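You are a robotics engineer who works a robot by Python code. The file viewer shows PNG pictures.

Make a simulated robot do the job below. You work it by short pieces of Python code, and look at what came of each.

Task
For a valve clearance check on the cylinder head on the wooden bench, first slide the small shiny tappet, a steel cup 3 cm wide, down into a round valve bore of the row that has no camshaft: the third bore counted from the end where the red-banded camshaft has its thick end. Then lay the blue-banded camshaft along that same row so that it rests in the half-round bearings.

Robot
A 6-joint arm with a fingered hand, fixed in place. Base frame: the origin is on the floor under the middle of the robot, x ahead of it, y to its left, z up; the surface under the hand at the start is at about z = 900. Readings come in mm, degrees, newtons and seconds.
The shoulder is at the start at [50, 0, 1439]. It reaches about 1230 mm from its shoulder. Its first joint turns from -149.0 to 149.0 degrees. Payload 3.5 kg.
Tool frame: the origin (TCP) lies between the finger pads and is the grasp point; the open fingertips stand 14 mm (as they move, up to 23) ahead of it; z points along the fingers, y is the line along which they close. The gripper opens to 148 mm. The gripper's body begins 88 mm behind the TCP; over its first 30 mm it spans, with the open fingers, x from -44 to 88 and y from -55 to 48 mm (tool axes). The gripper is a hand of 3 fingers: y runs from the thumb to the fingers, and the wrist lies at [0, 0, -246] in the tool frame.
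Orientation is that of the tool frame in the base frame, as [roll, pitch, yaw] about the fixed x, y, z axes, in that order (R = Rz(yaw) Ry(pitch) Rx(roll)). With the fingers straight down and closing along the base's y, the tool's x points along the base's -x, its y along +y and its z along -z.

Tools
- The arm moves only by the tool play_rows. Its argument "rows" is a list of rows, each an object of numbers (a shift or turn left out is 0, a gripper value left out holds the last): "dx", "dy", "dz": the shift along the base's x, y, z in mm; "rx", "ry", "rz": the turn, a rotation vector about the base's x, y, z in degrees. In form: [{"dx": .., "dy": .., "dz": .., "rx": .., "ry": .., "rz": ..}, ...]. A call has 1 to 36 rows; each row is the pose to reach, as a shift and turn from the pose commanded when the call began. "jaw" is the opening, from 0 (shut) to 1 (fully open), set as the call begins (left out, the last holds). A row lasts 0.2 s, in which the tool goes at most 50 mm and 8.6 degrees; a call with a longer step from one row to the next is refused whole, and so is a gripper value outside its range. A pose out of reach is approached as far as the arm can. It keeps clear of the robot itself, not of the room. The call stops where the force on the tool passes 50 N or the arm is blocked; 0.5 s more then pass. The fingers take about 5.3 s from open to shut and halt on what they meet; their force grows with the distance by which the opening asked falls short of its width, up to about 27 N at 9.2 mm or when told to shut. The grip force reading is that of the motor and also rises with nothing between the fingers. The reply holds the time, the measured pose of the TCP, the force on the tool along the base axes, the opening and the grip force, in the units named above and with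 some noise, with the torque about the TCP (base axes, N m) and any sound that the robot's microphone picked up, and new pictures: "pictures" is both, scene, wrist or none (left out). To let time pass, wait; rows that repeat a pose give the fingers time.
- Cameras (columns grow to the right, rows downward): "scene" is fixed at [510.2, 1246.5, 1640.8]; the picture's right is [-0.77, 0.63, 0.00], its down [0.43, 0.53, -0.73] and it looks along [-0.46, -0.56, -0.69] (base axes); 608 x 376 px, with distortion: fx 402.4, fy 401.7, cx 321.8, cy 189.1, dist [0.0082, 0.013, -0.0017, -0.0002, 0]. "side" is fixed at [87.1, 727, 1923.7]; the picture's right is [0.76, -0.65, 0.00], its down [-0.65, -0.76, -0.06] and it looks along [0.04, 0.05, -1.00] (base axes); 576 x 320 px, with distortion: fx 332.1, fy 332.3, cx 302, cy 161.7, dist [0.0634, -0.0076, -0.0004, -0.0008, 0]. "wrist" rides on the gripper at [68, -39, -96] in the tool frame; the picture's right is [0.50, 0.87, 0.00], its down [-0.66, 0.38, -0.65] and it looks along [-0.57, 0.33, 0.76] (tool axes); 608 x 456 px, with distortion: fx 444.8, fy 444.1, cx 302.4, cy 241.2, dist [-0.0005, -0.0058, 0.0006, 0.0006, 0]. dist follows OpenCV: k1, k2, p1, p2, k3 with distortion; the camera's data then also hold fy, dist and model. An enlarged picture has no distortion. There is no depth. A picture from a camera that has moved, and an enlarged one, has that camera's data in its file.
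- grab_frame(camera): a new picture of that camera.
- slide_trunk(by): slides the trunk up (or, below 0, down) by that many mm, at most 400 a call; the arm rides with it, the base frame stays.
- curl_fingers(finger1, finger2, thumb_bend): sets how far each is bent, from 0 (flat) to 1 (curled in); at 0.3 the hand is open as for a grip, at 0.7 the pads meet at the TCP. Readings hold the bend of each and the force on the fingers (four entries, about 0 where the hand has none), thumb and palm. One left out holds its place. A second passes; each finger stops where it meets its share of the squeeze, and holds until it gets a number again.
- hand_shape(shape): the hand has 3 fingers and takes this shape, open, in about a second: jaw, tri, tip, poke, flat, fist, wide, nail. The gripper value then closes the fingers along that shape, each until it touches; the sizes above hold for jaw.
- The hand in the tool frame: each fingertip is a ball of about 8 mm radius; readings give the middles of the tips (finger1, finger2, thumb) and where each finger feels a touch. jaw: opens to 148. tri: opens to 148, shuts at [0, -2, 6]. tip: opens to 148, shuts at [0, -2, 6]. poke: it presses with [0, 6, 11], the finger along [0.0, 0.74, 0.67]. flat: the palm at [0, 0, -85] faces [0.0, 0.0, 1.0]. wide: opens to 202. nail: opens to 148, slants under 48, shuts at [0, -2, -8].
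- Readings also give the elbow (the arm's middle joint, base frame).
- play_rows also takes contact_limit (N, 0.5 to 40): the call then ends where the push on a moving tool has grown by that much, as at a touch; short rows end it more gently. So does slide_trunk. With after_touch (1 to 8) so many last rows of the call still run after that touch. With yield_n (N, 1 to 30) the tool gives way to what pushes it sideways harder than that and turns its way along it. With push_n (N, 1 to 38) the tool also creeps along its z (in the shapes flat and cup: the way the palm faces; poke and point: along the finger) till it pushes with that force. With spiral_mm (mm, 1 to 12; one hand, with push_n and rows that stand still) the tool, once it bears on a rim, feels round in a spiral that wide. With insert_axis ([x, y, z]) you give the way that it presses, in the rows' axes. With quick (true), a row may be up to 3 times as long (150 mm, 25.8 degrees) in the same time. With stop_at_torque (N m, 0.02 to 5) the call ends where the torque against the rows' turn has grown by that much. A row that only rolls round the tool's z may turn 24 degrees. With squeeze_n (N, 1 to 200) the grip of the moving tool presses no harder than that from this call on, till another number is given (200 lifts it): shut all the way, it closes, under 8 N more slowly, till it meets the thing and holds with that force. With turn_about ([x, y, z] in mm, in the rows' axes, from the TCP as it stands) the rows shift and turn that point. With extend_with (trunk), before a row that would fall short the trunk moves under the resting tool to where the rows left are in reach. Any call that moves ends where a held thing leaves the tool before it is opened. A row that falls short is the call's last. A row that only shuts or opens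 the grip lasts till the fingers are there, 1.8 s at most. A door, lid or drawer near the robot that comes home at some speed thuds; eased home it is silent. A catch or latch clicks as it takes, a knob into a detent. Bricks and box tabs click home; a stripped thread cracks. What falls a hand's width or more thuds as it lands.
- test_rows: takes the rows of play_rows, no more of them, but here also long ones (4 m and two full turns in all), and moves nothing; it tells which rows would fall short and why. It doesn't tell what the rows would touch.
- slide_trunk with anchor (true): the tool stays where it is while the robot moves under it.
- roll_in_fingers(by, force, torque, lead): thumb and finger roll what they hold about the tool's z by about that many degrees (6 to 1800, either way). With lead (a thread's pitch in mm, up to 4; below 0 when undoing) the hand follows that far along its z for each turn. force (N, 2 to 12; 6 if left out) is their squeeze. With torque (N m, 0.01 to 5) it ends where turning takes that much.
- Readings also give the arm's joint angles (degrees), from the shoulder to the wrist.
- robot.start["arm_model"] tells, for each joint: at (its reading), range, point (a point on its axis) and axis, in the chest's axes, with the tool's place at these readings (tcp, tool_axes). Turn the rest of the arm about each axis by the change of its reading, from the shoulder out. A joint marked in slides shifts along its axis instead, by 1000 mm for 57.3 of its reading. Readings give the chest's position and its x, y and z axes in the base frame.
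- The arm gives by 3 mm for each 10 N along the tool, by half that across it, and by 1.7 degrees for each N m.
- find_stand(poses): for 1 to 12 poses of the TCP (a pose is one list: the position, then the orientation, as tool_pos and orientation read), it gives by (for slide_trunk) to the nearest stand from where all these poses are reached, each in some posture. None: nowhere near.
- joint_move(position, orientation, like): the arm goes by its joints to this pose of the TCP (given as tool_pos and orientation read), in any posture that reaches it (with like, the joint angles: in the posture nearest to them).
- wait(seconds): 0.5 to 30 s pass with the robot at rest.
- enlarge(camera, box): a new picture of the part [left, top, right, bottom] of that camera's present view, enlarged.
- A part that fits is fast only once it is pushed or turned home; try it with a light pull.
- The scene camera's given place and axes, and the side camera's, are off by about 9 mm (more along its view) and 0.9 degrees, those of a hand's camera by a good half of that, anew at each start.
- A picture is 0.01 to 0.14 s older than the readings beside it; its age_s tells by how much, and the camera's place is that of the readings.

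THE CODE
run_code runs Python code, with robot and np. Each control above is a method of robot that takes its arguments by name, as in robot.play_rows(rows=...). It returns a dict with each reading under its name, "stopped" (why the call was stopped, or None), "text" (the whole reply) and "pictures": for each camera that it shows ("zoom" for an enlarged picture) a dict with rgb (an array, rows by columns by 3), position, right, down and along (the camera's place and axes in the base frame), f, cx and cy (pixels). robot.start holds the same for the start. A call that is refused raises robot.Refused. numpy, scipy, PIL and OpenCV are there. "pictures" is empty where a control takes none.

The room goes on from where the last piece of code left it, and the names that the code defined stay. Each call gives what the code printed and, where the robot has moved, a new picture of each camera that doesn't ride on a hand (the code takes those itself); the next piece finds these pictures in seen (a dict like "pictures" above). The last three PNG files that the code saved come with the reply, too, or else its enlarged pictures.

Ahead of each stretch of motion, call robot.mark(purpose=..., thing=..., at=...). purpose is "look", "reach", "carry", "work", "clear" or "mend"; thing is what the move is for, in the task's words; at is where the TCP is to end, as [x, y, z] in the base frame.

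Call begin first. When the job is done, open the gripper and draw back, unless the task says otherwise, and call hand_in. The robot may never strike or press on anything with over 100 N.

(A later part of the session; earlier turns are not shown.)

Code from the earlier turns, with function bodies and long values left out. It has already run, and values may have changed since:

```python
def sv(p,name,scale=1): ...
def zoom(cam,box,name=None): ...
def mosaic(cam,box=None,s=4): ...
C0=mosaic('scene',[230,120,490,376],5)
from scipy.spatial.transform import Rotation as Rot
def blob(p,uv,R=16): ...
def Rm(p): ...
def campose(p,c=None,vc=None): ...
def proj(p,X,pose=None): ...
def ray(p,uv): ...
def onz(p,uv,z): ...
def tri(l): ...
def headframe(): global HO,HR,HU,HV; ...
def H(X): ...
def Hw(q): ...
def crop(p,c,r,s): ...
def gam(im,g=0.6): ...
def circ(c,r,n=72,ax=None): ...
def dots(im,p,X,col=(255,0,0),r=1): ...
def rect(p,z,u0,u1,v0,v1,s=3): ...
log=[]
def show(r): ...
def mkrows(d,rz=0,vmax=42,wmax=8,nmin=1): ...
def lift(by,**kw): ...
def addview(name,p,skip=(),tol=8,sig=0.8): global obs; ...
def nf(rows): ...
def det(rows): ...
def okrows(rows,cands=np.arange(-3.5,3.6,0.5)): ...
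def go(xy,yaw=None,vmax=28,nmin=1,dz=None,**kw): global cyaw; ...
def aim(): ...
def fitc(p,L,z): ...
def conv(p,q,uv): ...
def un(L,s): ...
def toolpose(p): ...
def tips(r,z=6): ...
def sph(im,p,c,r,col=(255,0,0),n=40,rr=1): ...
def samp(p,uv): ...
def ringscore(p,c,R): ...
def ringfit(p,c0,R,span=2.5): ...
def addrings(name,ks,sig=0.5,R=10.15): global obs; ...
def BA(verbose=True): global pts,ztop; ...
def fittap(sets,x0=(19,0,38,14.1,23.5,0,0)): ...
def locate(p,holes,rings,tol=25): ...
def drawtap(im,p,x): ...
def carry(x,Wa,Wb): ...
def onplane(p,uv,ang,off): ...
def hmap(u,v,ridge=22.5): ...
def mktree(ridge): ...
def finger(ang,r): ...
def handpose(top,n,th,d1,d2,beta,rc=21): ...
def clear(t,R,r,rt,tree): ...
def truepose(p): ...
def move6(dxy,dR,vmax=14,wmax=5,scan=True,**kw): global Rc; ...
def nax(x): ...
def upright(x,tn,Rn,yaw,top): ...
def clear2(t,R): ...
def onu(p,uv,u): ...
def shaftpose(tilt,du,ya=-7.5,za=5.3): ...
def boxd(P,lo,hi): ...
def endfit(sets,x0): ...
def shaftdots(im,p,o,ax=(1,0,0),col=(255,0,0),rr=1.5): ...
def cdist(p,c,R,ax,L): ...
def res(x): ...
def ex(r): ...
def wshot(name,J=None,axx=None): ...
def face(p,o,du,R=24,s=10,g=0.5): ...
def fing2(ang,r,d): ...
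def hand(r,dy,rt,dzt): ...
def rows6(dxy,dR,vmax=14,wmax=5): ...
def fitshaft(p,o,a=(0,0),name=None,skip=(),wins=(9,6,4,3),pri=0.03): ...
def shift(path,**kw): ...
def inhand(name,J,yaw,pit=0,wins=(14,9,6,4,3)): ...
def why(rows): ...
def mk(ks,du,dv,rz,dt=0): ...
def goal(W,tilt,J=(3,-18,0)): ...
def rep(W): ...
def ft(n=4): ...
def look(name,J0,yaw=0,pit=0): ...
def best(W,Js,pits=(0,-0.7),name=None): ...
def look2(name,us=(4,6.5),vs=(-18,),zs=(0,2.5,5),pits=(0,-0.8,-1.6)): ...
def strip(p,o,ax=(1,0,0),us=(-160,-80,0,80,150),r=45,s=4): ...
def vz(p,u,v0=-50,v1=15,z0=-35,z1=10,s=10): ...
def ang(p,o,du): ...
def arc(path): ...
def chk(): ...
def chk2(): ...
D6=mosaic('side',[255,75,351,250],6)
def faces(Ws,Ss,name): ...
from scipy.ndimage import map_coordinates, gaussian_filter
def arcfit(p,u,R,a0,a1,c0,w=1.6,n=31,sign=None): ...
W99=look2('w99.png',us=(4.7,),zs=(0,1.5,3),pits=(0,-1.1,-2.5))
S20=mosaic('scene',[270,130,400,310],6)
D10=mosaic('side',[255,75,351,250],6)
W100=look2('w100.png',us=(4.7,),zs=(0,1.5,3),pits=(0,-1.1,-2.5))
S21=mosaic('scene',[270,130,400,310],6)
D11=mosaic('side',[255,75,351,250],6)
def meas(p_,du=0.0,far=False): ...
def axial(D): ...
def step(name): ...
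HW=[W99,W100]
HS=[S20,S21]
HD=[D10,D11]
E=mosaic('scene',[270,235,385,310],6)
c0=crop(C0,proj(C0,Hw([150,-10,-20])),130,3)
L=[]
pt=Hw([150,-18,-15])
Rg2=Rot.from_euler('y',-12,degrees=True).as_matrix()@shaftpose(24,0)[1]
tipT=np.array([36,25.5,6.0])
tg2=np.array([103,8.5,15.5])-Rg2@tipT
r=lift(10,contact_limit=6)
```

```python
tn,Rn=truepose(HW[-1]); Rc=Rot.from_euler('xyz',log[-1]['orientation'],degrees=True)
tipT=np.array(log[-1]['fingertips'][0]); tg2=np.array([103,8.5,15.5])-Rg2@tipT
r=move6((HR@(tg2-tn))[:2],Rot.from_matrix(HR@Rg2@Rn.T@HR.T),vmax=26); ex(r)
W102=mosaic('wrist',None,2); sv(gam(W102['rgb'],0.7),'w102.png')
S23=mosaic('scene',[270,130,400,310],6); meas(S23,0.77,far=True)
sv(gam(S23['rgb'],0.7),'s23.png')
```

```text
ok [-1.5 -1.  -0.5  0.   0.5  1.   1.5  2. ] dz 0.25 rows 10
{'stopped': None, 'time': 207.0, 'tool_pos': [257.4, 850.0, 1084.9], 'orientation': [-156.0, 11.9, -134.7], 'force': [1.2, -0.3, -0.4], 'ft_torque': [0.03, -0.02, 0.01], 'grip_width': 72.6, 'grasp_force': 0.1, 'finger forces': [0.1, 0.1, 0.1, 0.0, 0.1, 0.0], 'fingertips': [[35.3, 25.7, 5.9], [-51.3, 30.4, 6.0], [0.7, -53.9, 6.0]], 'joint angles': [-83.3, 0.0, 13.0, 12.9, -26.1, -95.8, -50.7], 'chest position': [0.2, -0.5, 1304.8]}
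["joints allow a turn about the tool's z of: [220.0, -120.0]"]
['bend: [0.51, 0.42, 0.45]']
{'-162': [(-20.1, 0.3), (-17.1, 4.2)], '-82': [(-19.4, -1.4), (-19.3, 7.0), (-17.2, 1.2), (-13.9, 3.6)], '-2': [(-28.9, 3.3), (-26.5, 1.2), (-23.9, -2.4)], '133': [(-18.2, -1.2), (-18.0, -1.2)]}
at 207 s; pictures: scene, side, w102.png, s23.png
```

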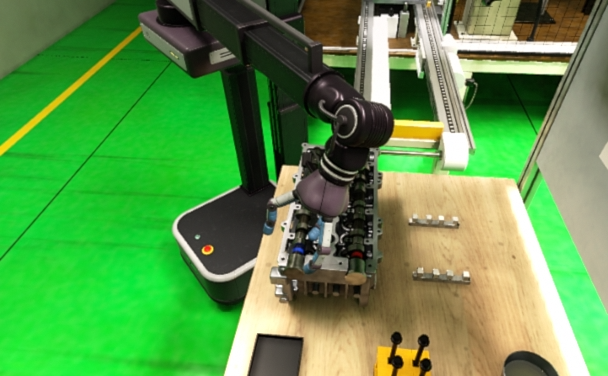

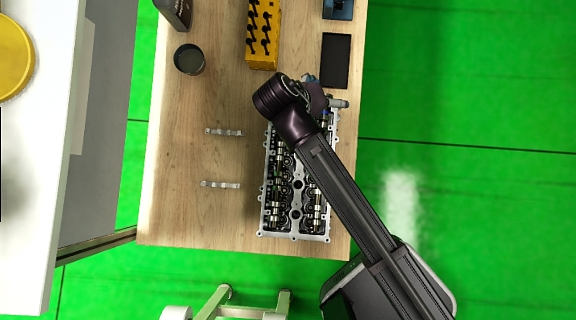

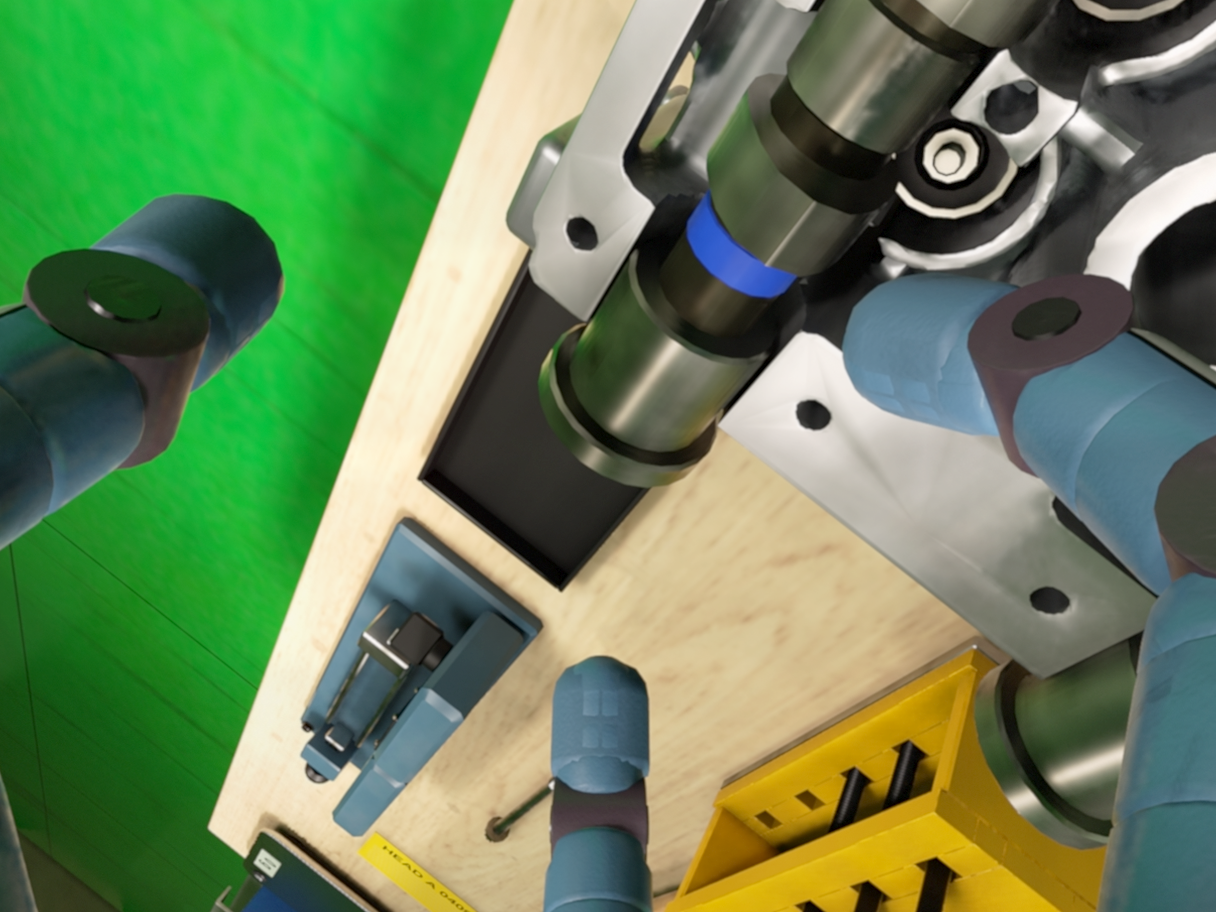

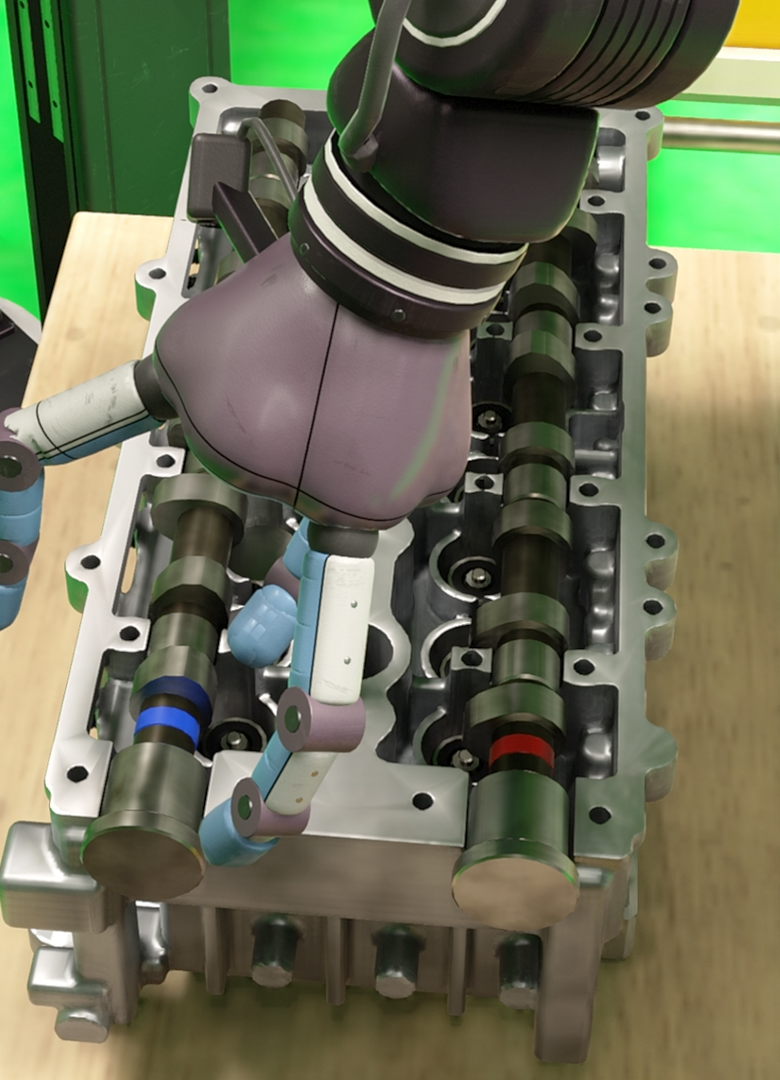

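```python
print({k:np.round(H(v),1).tolist() for k,v in pts.items() if H(v)[0]>60})
HN=[k for k,v in pts.items() if H(v)[0]>70 and not k.startswith('ring') and abs(H(v)[2])<2 and 20<np.ravel(proj(dict(W102,vc=W100['vc']),v))[0]<1100 and 20<np.ravel(proj(dict(W102,vc=W100['vc']),v))[1]<890]
print(HN,[np.ravel(proj(dict(W102,vc=W100['vc']),pts[k])).round() for k in HN])
```

```text
{'E0i': [138.0, 10.0, 0.0], 'E0o': [137.9, -43.0, 0.0], 'E1i': [80.0, -0.0, -0.0], 'E1o': [79.9, -36.0, 0.0], 'R0i': [138.0, 63.9, -0.0], 'R0o': [138.0, 117.8, -0.0], 'R1i': [79.9, 75.9, -0.0], 'R1o': [80.0, 111.9, 0.0], 'm1': [107.1, 38.1, -0.0], 'ring1': [98.8, -0.2, -28.3], 'ring2': [61.0, -0.0, -28.3], 'tapN': [281.6, -33.6, -108.8], 'tapO': [249.8, -62.3, -107.8], 'tray': [225.4, -85.3, -121.3]}
['E0i', 'E0o', 'E1i', 'R0i', 'm1'] [array([815., 403.]), array([584., 220.]), array([1015.,   89.]), array([1052.,  590.]), array([1078.,  394.])]
at 207 s; pictures: none, as the robot has not moved
```

```python
HN=['E0i','E0o','E1i','R0i']
locate(W102,HN,[]); t,R=truepose(W102); tip=t+R@np.array(log[-1]['fingertips'][0]); print(t,tip)
r=lift(round(15.5-tip[2],1),contact_limit=5); ex(r)
def step2(name):
    W=mosaic('wrist',None,2)
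    try: locate(W,HN+['E1o'],[])
    except Exception as e:
        try: locate(W,HN,[])
        except Exception: W['vc']=W102['vc'].copy()
    t,R=truepose(W); print('TCP',t.round(1),'tips',[(t+R@np.array(q)).round(1).tolist() for q in log[-1]['fingertips']],'F',(HR.T@np.array(log[-1]['force'])).round(1))
    S=mosaic('scene',[270,130,400,310],6); D=mosaic('side',[255,75,351,250],6)
    HW.append(W); HS.append(S); HD.append(D)
    a_=[face(W,[5.5,-18,-0.8],92.8,R=30,s=8,g=0.45),face(S,[5.5,-18,-0.8],105.3,R=30,s=8),face(S,[5.5,-18,0],-203.6,R=30,s=8)]
    b_=rect(D,2,-225,186.5,-60,30,3.5)[:,:1440]
    sv(np.vstack([np.hstack(a_),b_]),name)
step2('m_a.png')
```

```text
{'E0i': 0.5, 'E0o': 0.9, 'E1i': 0.3, 'R0i': 0.7} [-1.29 -0.4  -0.15  0.03 -0.06  0.02]
[133.02 -13.31  49.25] [101.73   7.58  26.3 ]
{'stopped': None, 'time': 208.5, 'tool_pos': [257.3, 851.6, 1074.9], 'orientation': [-155.8, 12.1, -134.8], 'force': [0.1, -0.1, -0.3], 'ft_torque': [-0.01, -0.01, -0.02], 'grip_width': 72.6, 'grasp_force': 0.0, 'finger forces': [0.1, 0.0, 0.0, 0.0, 0.0, 0.0], 'fingertips': [[35.3, 25.7, 5.9], [-51.3, 30.4, 6.0], [0.7, -53.9, 6.0]], 'joint angles': [-83.3, 0.0, 13.0, 13.0, -26.2, -95.8, -50.7], 'chest position': [0.3, -0.6, 1293.4]}
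['bend: [0.51, 0.42, 0.45]']
{'E0i': 0.3, 'E0o': 0.9, 'E1i': 1.1, 'R0i': 0.1} [-0.66  0.35  0.7   0.01 -0.06  0.03]
TCP [133.7 -13.6  38.9] tips [[102.4, 7.3, 15.9], [187.5, 11.9, 32.2], [129.7, -65.3, 54.9]] F [-0.  -0.1 -0.3]
at 209 s; pictures: scene, side, m_a.png
```

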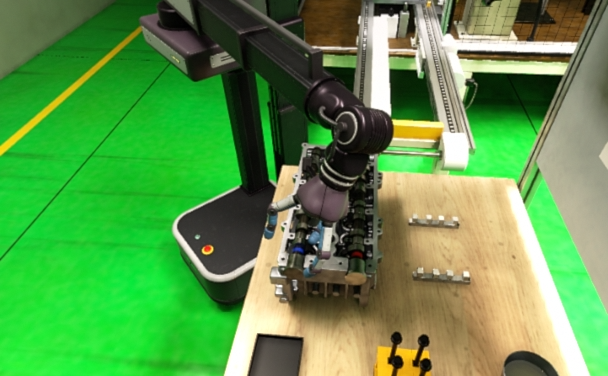

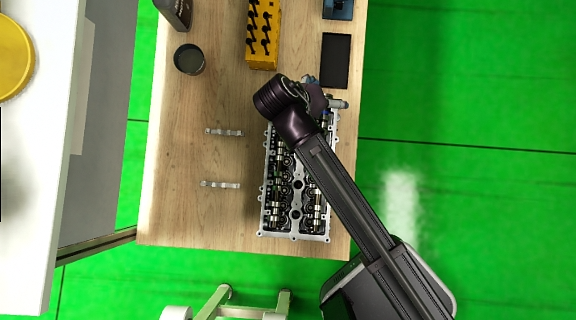

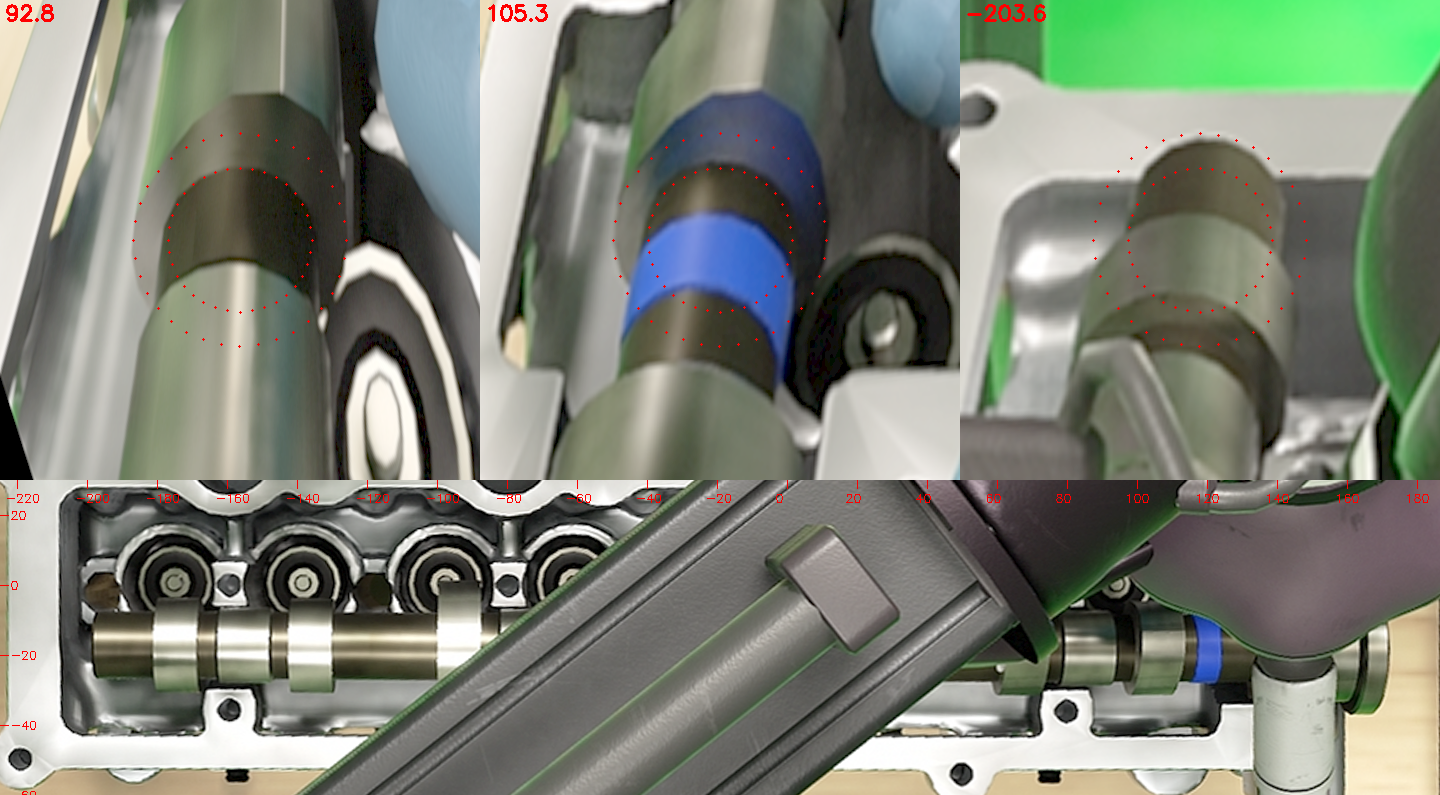

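```python
robot.mark(purpose="work",thing="blue-banded camshaft",at=[float(x) for x in Hw([133,-58,38])])
r=shift([(0,-2),(0,-5.5),(0,-9),(0,-12.5),(0,-16),(0,-19.5),(0,-23),(0,-26)],contact_limit=16)
step2('m_b.png')
```

```text
ok [-2.  -1.5 -1.  -0.5  0.   0.5  1.   1.5  2.   2.5] dz 0.25 rows 8
{'stopped': None, 'time': 210.6, 'tool_pos': [270.7, 836.0, 1072.4], 'orientation': [-156.8, 12.0, -135.3], 'force': [-6.8, 5.5, 5.2], 'ft_torque': [0.21, 0.46, -0.29], 'grip_width': 81.8, 'grasp_force': 4.8, 'finger forces': [9.8, 0.0, 0.2, 0.0, 0.0, 0.1], 'fingertips': [[33.6, 35.3, 4.5], [-51.3, 30.4, 6.0], [0.7, -53.9, 6.0]], 'joint angles': [-82.1, 0.0, 12.6, 12.6, -25.4, -95.1, -51.3], 'chest position': [-0.4, 0.9, 1293.7]}
['touch: [[36.8, 33.9, 14.0], -, -]', "joints allow a turn about the tool's z of: [220.0, -120.0]"]
['bend: [0.49, 0.42, 0.45]', 'touch: [[36.8, 33.9, 14.0], -, -]']
{'E0i': 0.6, 'E0o': 1.2, 'E1i': 0.5, 'R0i': 0.3} [-1.08 -1.48 -1.01  0.07 -0.05 -0.01]
TCP [132.9 -31.6  36.8] tips [[104.0, -0.8, 12.2], [186.9, -6.3, 30.4], [128.7, -83.5, 52.1]] F [-0.9  8.7  5.2]
at 211 s; pictures: scene, side, m_b.png
```

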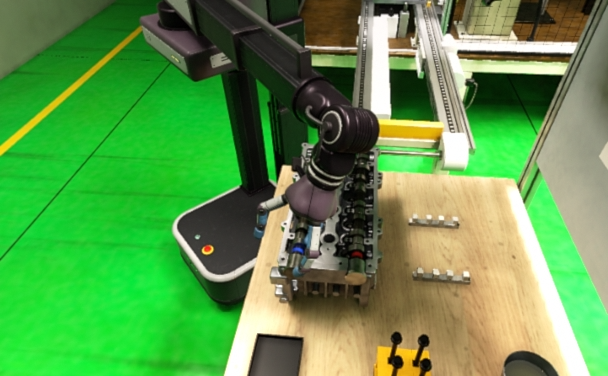

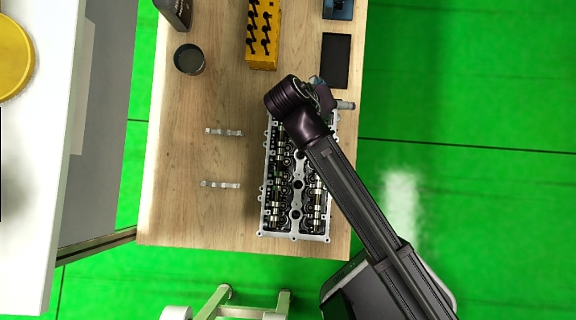

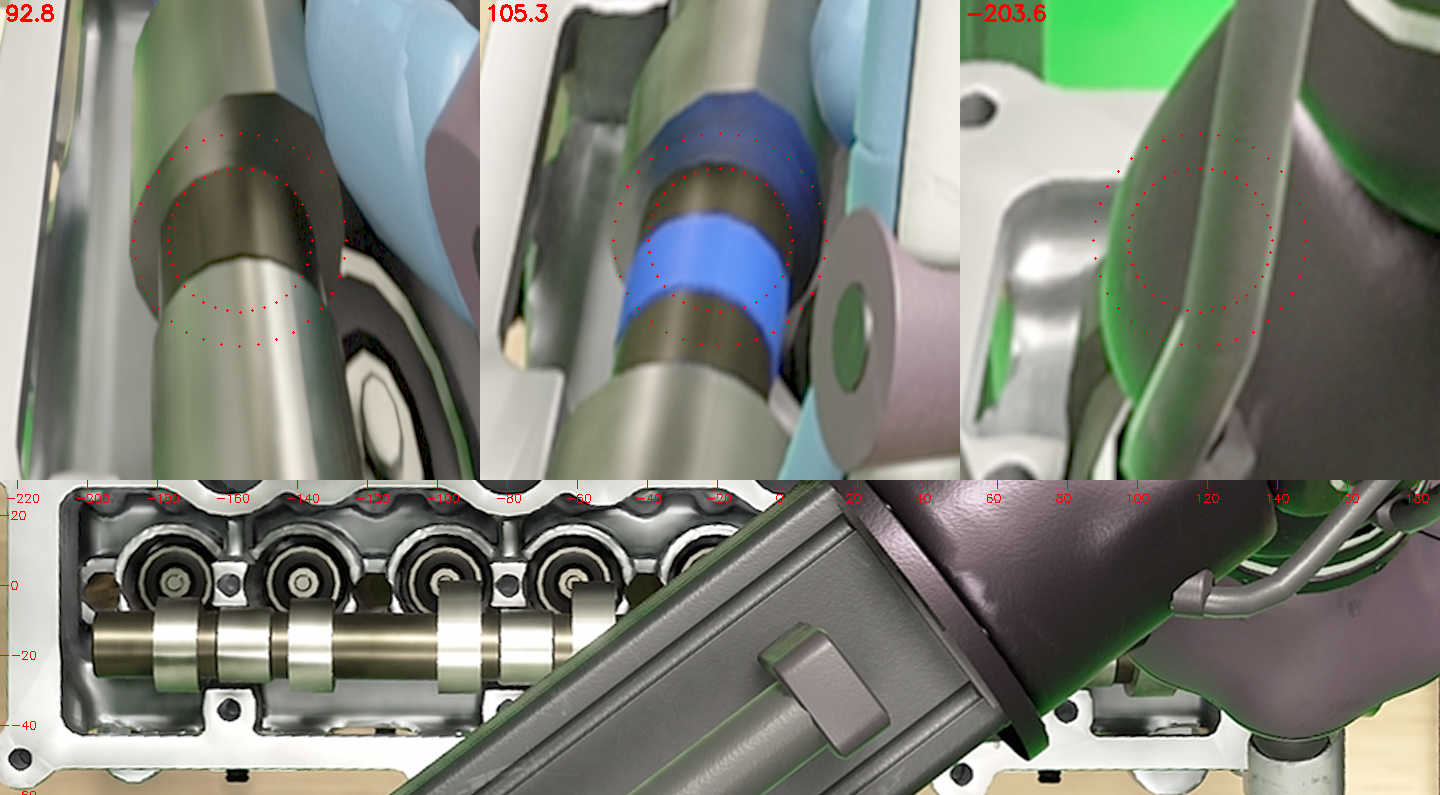

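```python
r=lift(6,contact_limit=12); ex(r)
step2('m_c.png')
```

```text
{'stopped': None, 'time': 211.7, 'tool_pos': [272.2, 836.4, 1078.6], 'orientation': [-156.6, 12.0, -135.4], 'force': [-5.1, 5.9, -0.6], 'ft_torque': [0.16, 0.18, -0.28], 'grip_width': 83.8, 'grasp_force': 3.9, 'finger forces': [7.3, 0.0, 0.0, 0.0, 0.1, 0.0], 'fingertips': [[35.8, 38.3, 5.3], [-51.3, 30.4, 6.0], [0.7, -53.9, 6.0]], 'joint angles': [-82.1, 0.0, 12.6, 12.6, -25.7, -95.0, -51.3], 'chest position': [-1.0, 1.3, 1300.1]}
['touch: [[38.9, 36.4, 15.1], -, -]']
['bend: [0.47, 0.42, 0.45]', 'touch: [[38.9, 36.4, 15.1], -, -]']
{'E0i': 0.4, 'E0o': 0.9, 'E1i': 0.1, 'R0i': 0.3} [-1.39 -0.65 -0.22  0.04 -0.06  0.01]
TCP [134.5 -34.2  43.1] tips [[103.9, -1.0, 15.8], [188.5, -8.9, 36.7], [130.2, -86.0, 58.5]] F [ 0.6  7.8 -0.6]
at 212 s; pictures: scene, side, m_c.png
```

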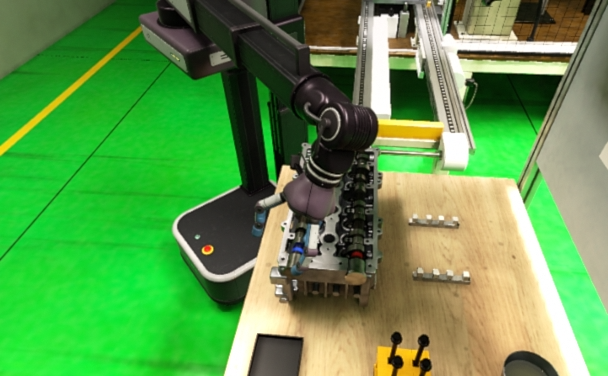

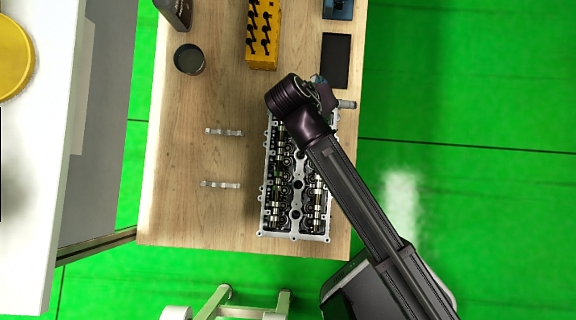

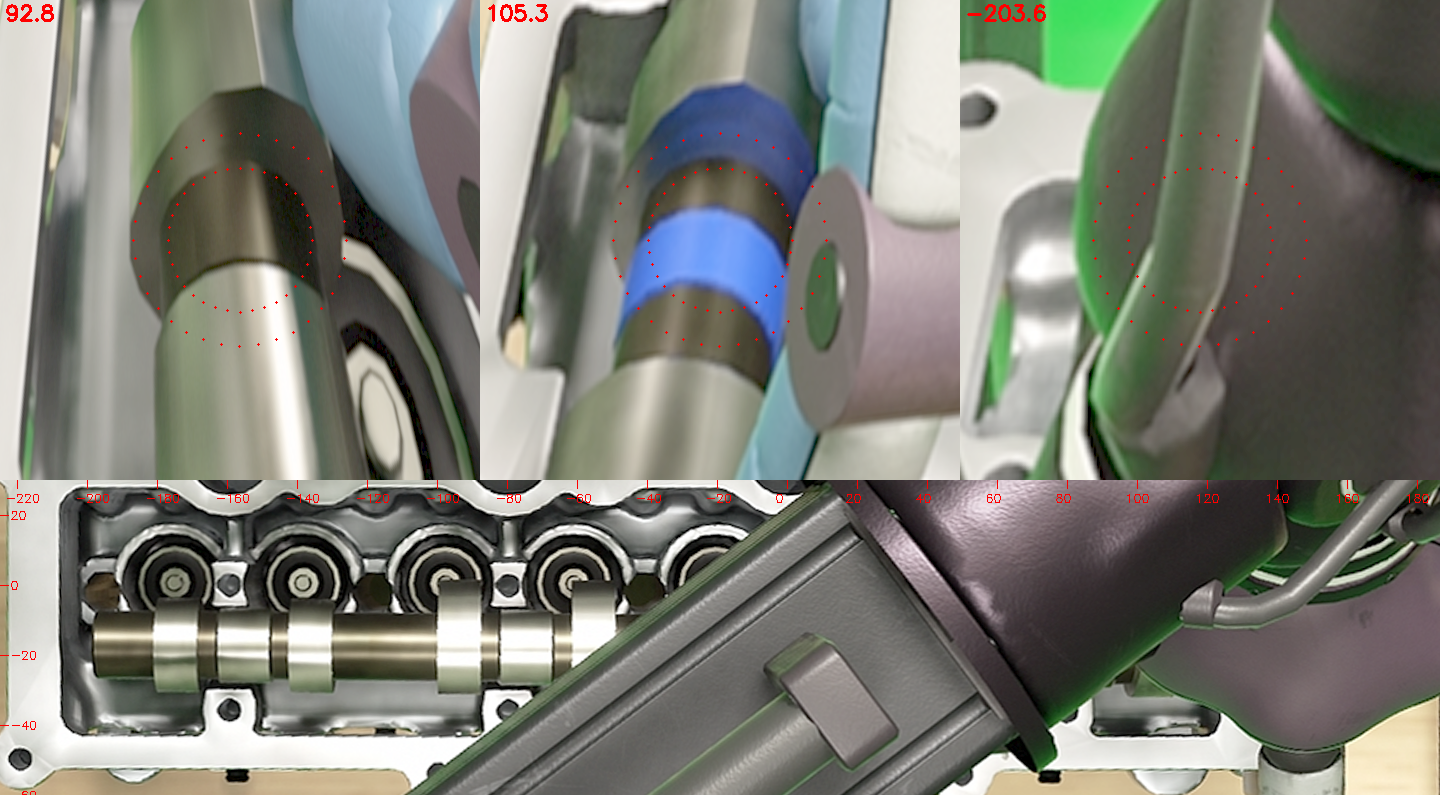

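```python
r=lift(6,contact_limit=12); ex(r)
step2('m_d.png')
```

```text
{'stopped': None, 'time': 212.8, 'tool_pos': [277.0, 832.1, 1085.6], 'orientation': [-156.1, 12.0, -135.0], 'force': [0.9, -0.1, 0.3], 'ft_torque': [-0.03, 0.02, 0.01], 'grip_width': 72.9, 'grasp_force': 0.0, 'finger forces': [0.1, 0.0, 0.0, 0.1, 0.0, 0.1], 'fingertips': [[35.4, 25.9, 5.8], [-51.3, 30.4, 6.0], [0.7, -53.9, 6.0]], 'joint angles': [-82.0, 0.0, 12.6, 12.5, -26.1, -95.2, -51.7], 'chest position': [0.4, 1.0, 1306.3]}
['bend: [0.51, 0.42, 0.45]']
{'E0i': 0.3, 'E0o': 0.6, 'E1i': 0.6, 'E1o': 0.5} [-0.48 -0.16  0.08  0.02 -0.04  0.03]
TCP [134.5 -38.7  50.5] tips [[103.2, -17.4, 27.7], [188.4, -13.4, 43.9], [130.3, -90.4, 66.4]] F [ 0.6 -0.7  0.3]
at 213 s; pictures: scene, side, m_d.png
```

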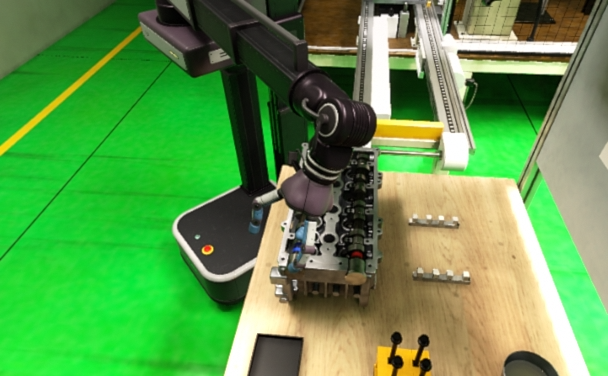

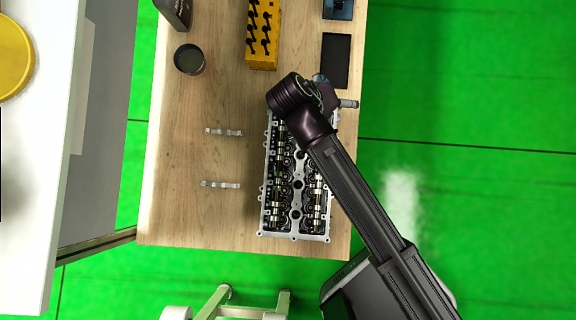

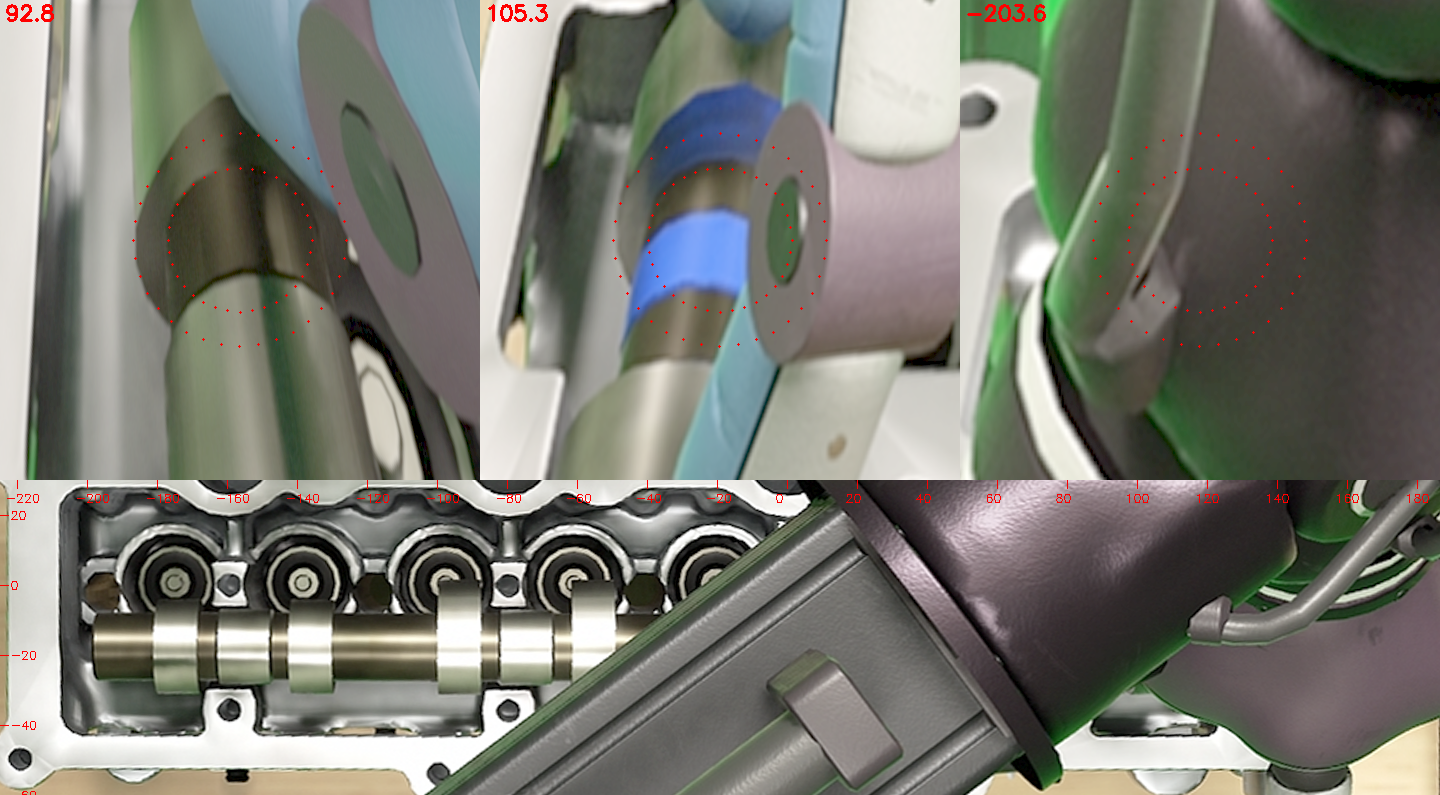

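```python
tn,Rn=truepose(HW[-1]); Rc=Rot.from_euler('xyz',log[-1]['orientation'],degrees=True)
Rg3=shaftpose(-15,0)[1]; th=np.array(log[-1]['fingertips'][2]); tg3=np.array([104.5,-39,16.3])-Rg3@th
print(tg3,[(tg3+Rg3@np.array(q)).round(1).tolist() for q in log[-1]['fingertips']])
dR=Rot.from_matrix(HR@Rg3@Rn.T@HR.T)
for row in rows6((HR@(tg3-tn))[:2],dR,vmax=20,wmax=6):
    t_=tn+HR.T@np.array([row['dx'],row['dy'],row['dz']+16]); R_=HR.T@Rot.from_rotvec([row['rx'],row['ry'],row['rz']],degrees=True).as_matrix()@HR@Rn
    print([(t_+R_@np.array(q)).round(0).tolist() for q in log[-1]['fingertips']])
print([(log[i]['grasp_force'],log[i]['finger forces']) for i in (108,109,110)])
```

```text
[105.2   11.51  36.05] [[69.8, 38.0, 37.1], [156.5, 42.4, 38.1], [104.5, -39.0, 16.3]]
[[102.0, -16.0, 42.0], [188.0, -12.0, 58.0], [130.0, -90.0, 80.0]]
[[100.0, -12.0, 39.0], [186.0, -8.0, 54.0], [128.0, -87.0, 73.0]]
[[97.0, -6.0, 35.0], [182.0, -3.0, 49.0], [126.0, -83.0, 64.0]]
[[93.0, 1.0, 32.0], [179.0, 4.0, 44.0], [123.0, -78.0, 54.0]]
[[88.0, 9.0, 31.0], [174.0, 11.0, 41.0], [120.0, -71.0, 45.0]]
[[84.0, 16.0, 32.0], [170.0, 19.0, 39.0], [117.0, -64.0, 37.0]]
[[79.0, 23.0, 35.0], [166.0, 26.0, 40.0], [113.0, -57.0, 32.0]]
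[[76.0, 29.0, 40.0], [162.0, 33.0, 43.0], [110.0, -50.0, 30.0]]
[[73.0, 34.0, 45.0], [159.0, 38.0, 47.0], [107.0, -44.0, 29.0]]
[[71.0, 37.0, 48.0], [157.0, 41.0, 50.0], [105.0, -40.0, 29.0]]
[[70.0, 38.0, 50.0], [156.0, 42.0, 51.0], [105.0, -39.0, 29.0]]
[(4.0, [0.1, 0.0, 0.0, 0.0, 8.9, 0.0]), (8.1, [0.0, 0.0, 0.1, 0.0, 15.4, 0.0]), (2.0, [0.0, 0.1, 0.0, 0.0, 3.6, 0.0])]
at 213 s; pictures: none, as the robot has not moved
```

```python
robot.mark(purpose="reach",thing="blue-banded camshaft",at=[float(x) for x in Hw(tg3)])
r=lift(9)
r=move6((HR@(tg3-tn))[:2],dR,vmax=20,wmax=6); ex(r)
step2('m_e.png'); sv(gam(HW[-1]['rgb'],0.7),'w_e.png',0.7)
```

```text
{'stopped': None, 'time': 213.7, 'tool_pos': [275.0, 832.8, 1095.0], 'orientation': [-155.9, 12.1, -134.8], 'force': [0.1, -0.5, 0.1], 'ft_torque': [-0.03, -0.01, 0.01], 'grip_width': 72.5, 'grasp_force': 0.0, 'finger forces': [0.1, 0.1, 0.0, 0.0, 0.0, 0.0], 'fingertips': [[35.4, 25.9, 5.8], [-51.3, 30.4, 6.0], [0.7, -53.9, 6.0]], 'joint angles': [-82.1, 0.0, 12.6, 12.5, -26.3, -95.2, -51.8], 'chest position': [-0.5, -0.1, 1315.8]}
ok [-1.5 -1.  -0.5  0.   0.5  1.   1.5  2. ] dz 0.25 rows 11
{'stopped': None, 'time': 216.5, 'tool_pos': [218.6, 848.6, 1078.1], 'orientation': [165.2, 0.2, -134.5], 'force': [1.2, 0.4, -0.8], 'ft_torque': [0.03, 0.03, -0.01], 'grip_width': 72.5, 'grasp_force': 0.1, 'finger forces': [0.1, 0.0, 0.0, 0.0, 0.0, 0.0], 'fingertips': [[35.4, 25.9, 5.8], [-51.3, 30.4, 6.0], [0.7, -53.9, 6.0]], 'joint angles': [-75.1, 0.0, 11.2, 11.2, 12.8, -82.6, -61.0], 'chest position': [-0.5, -0.1, 1315.4]}
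["joints allow a turn about the tool's z of: [230.0, -110.0]"]
['bend: [0.51, 0.42, 0.45]']
{'E0i': 0.7, 'E1i': 0.7, 'R0i': 0.6} [ 0.65  0.23 -0.51 -0.03  0.03  0.01]
TCP [105.   13.1  40.7] tips [[69.4, 39.5, 41.6], [156.1, 44.3, 42.7], [104.6, -37.5, 21.2]] F [ 1.1 -0.6 -0.8]
at 217 s; pictures: scene, side, m_e.png, w_e.png
```

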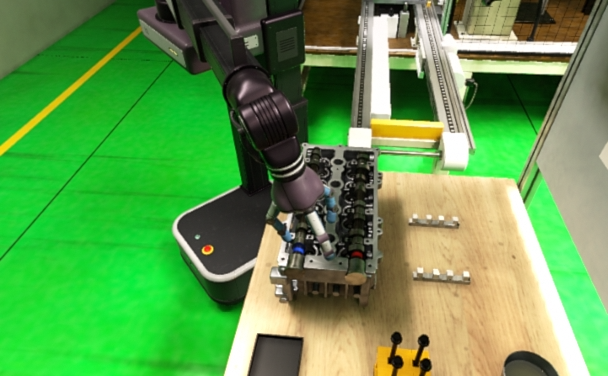

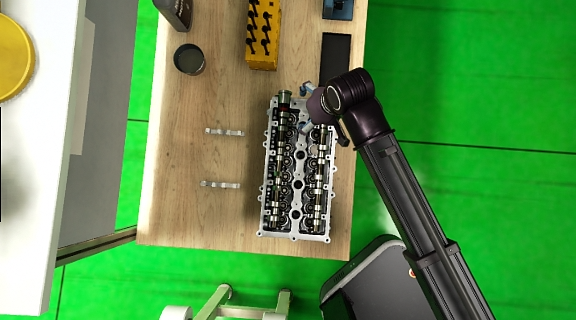

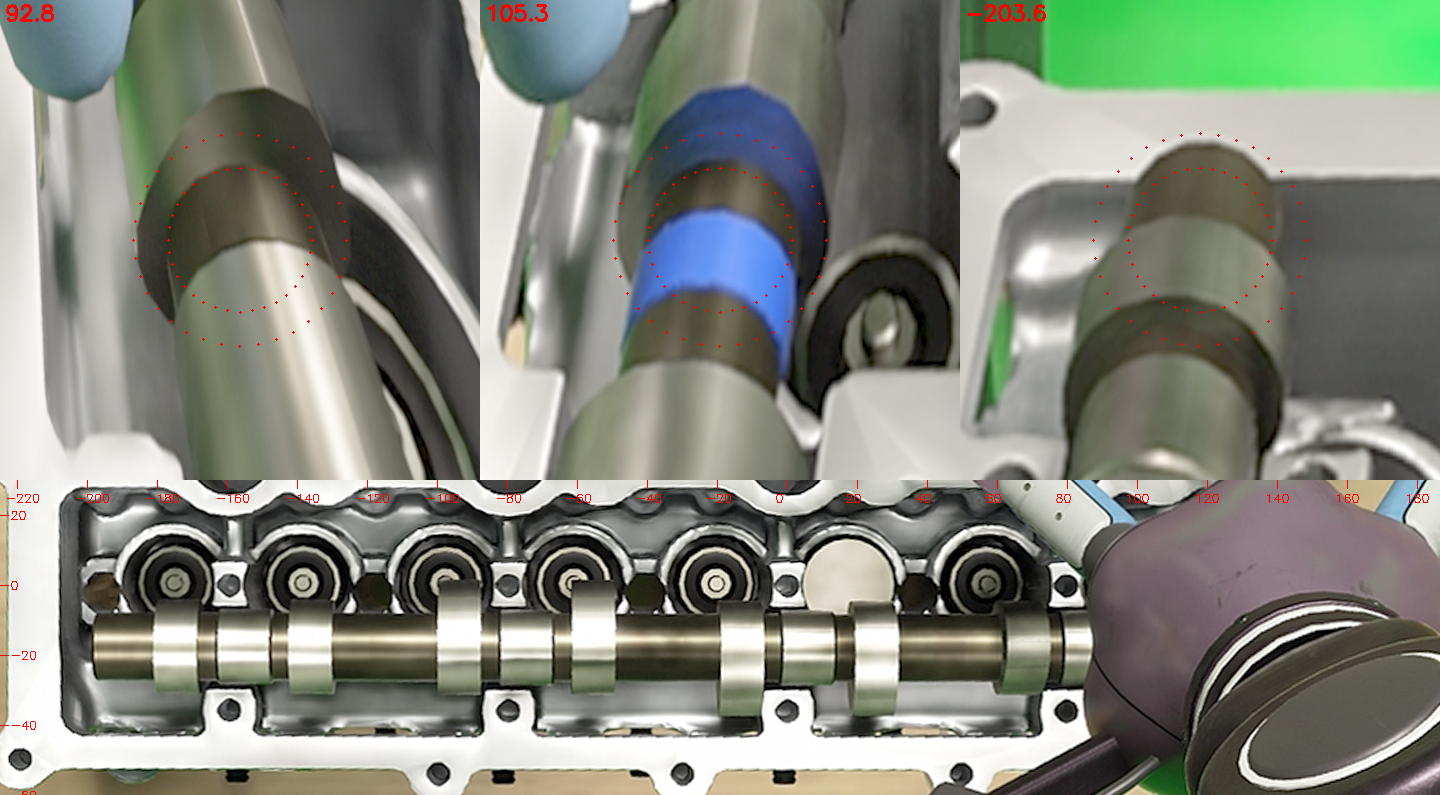

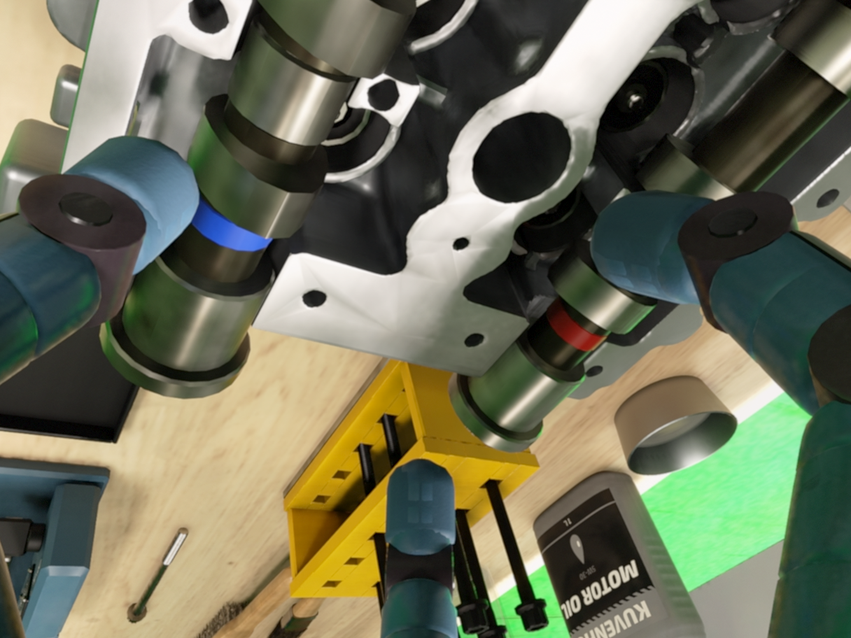

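```python
def axial2(D):
    uu=np.arange(-203,-192,0.05); out=[]
    for v_ in np.arange(-16.5,-13,0.5):
        uv=proj(D,Hw(np.stack([uu,np.full_like(uu,v_),np.full_like(uu,12.)],-1)))
        c=map_coordinates(D['rgb'].astype(float).mean(-1),[uv[:,1],uv[:,0]],order=1); out.append(uu[np.argmax(gaussian_filter(np.gradient(c),6))])
    return round(float(np.median(out)),2)
print(axial2(D6),axial2(HD[-1])); meas(HS[-1],0.7,far=True)
r=lift(-4.4,contact_limit=5)
robot.mark(purpose="work",thing="blue-banded camshaft",at=[float(x) for x in Hw(tg3+np.array([0,35,0]))])
r=shift([(0,2),(0,5),(0,8.5),(0,12),(0,15.5),(0,19)],contact_limit=25)
step2('m_f.png'); print(axial2(HD[-1])); meas(HS[-1],0.7,far=True)
```

```text
-197.65 -196.8
{'-162': [(-17.4, 3.8)], '-82': [(-20.6, 1.6), (-20.1, -1.9), (-16.1, 4.2), (-14.0, 7.7)], '-2': [(-21.9, -0.2), (-12.8, 6.2), (-11.8, 8.7)], '133': [(-17.6, -0.9)]}
{'stopped': None, 'time': 217.4, 'tool_pos': [217.9, 847.6, 1073.2], 'orientation': [165.3, 0.1, -134.7], 'force': [0.0, 0.6, 0.3], 'ft_torque': [-0.01, -0.04, -0.01], 'grip_width': 72.5, 'grasp_force': 0.1, 'finger forces': [0.0, 0.1, 0.0, 0.1, 0.1, 0.0], 'fingertips': [[35.4, 25.9, 5.8], [-51.3, 30.4, 6.0], [0.7, -53.9, 6.0]], 'joint angles': [-75.1, 0.0, 11.2, 11.2, 12.8, -82.6, -61.0], 'chest position': [-0.1, 0.6, 1312.6]}
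ok [-2.  -1.5 -1.  -0.5  0.   0.5  1.   1.5  2. ] dz 0.0 rows 6
{'stopped': None, 'time': 219.3, 'tool_pos': [210.4, 857.3, 1073.1], 'orientation': [165.7, 0.1, -134.9], 'force': [4.9, -5.8, 5.7], 'ft_torque': [-0.32, -0.32, -0.02], 'grip_width': 72.8, 'grasp_force': 4.2, 'finger forces': [0.1, 0.0, 0.1, 0.0, 8.8, 0.0], 'fingertips': [[35.4, 25.9, 5.8], [-51.3, 30.4, 6.0], [0.7, -53.9, 6.0]], 'joint angles': [-76.1, 0.0, 11.5, 11.4, 12.2, -82.8, -59.9], 'chest position': [1.4, -1.0, 1310.8]}
['touch: [-, -, [-0.5, -51.8, 10.9]]', "joints allow a turn about the tool's z of: [230.0, -110.0]"]
['bend: [0.51, 0.42, 0.45]', 'touch: [-, -, [-0.5, -51.8, 10.9]]']
{'E0i': 0.3, 'E1i': 0.4, 'R0i': 0.4} [ 0.52 -0.38 -0.28  0.01  0.03  0.01]
TCP [104.6  26.3  37.1] tips [[69.1, 52.6, 37.7], [155.8, 57.4, 38.8], [104.1, -24.5, 18.1]] F [-0.6 -7.6  5.7]
-196.75
{'-162': [(-17.3, 4.1), (-17.2, 4.0)], '-82': [(-17.0, 3.0), (-14.7, 1.6), (-13.7, 1.4), (-13.4, 1.7)], '-2': [(-27.6, -3.1), (-26.9, -4.3), (-18.9, 5.7)], '133': [(-17.2, -1.5)]}
at 219 s; pictures: scene, side, m_f.png
```

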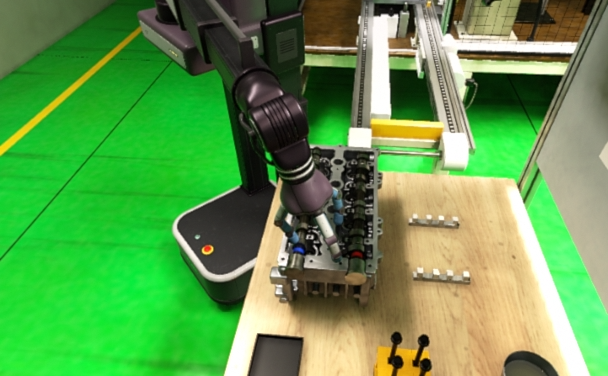

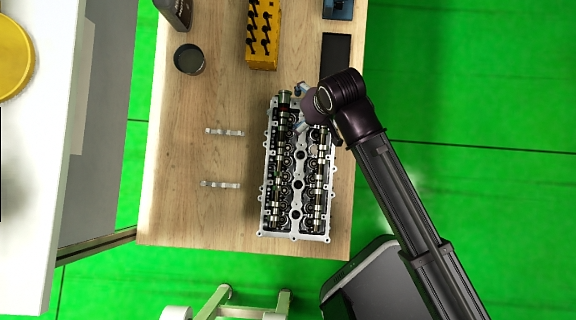

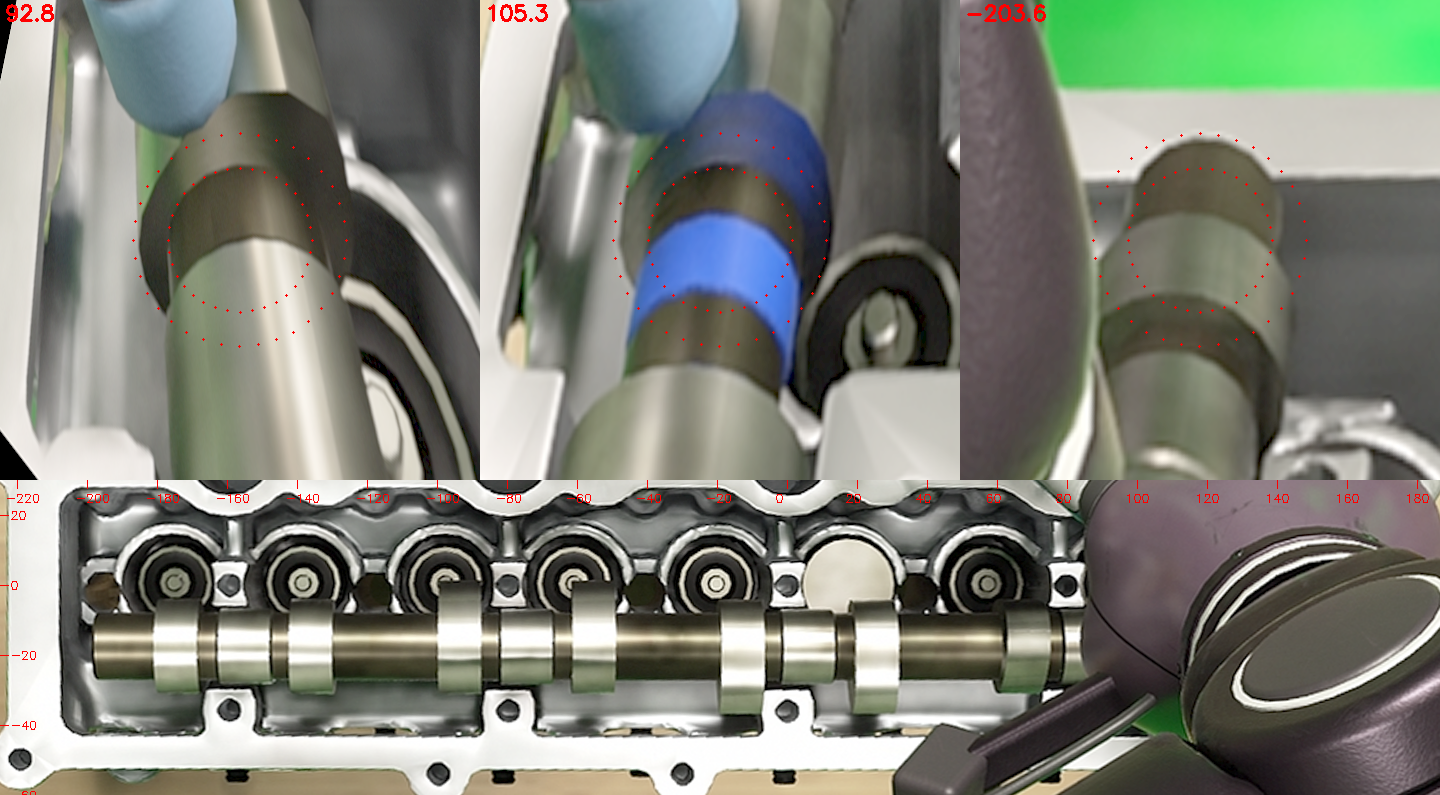

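```python
r=shift([(0,2),(0,4.5),(0,7),(0,9)],contact_limit=16)
step2('m_g.png'); print(axial2(HD[-1])); meas(HS[-1],0.7,far=True)
```

```text
ok [-2.5 -2.  -1.5 -1.  -0.5  0.   0.5  1. ] dz -0.75 rows 4
{'stopped': None, 'time': 220.8, 'tool_pos': [207.1, 860.5, 1072.5], 'orientation': [167.2, 0.1, -134.9], 'force': [12.1, -13.3, 12.2], 'ft_torque': [-0.74, -0.67, -0.03], 'grip_width': 73.2, 'grasp_force': 9.9, 'finger forces': [0.1, 0.0, 0.1, 0.0, 20.5, 0.0], 'fingertips': [[35.4, 25.9, 5.8], [-51.3, 30.4, 6.0], [0.4, -54.8, 6.2]], 'joint angles': [-76.8, 0.0, 11.7, 11.6, 10.8, -83.4, -59.0], 'chest position': [1.0, -2.6, 1310.5]}
['touch: [-, -, [-0.1, -54.3, 10.0]]', "joints allow a turn about the tool's z of: [230.0, -110.0]"]
['bend: [0.51, 0.42, 0.45]', 'touch: [-, -, [-0.1, -54.3, 10.0]]']
TCP [105.5  27.1  35.5] tips [[70.0, 53.7, 35.5], [156.7, 58.2, 36.5], [105.2, -25.0, 17.5]] F [ -0.9 -18.   12.2]
-196.75
{'-162': [(-18.7, -2.1), (-17.3, 4.2), (-17.1, 4.0)], '-82': [(-18.1, -0.5), (-17.0, 5.7), (-16.2, 1.2), (-14.7, 7.1)], '-2': [(-11.0, 14.5), (-10.1, 14.6), (-10.1, 14.7)], '133': [(-17.2, -1.5), (-17.1, -1.5)]}
at 221 s; pictures: scene, side, m_g.png
```

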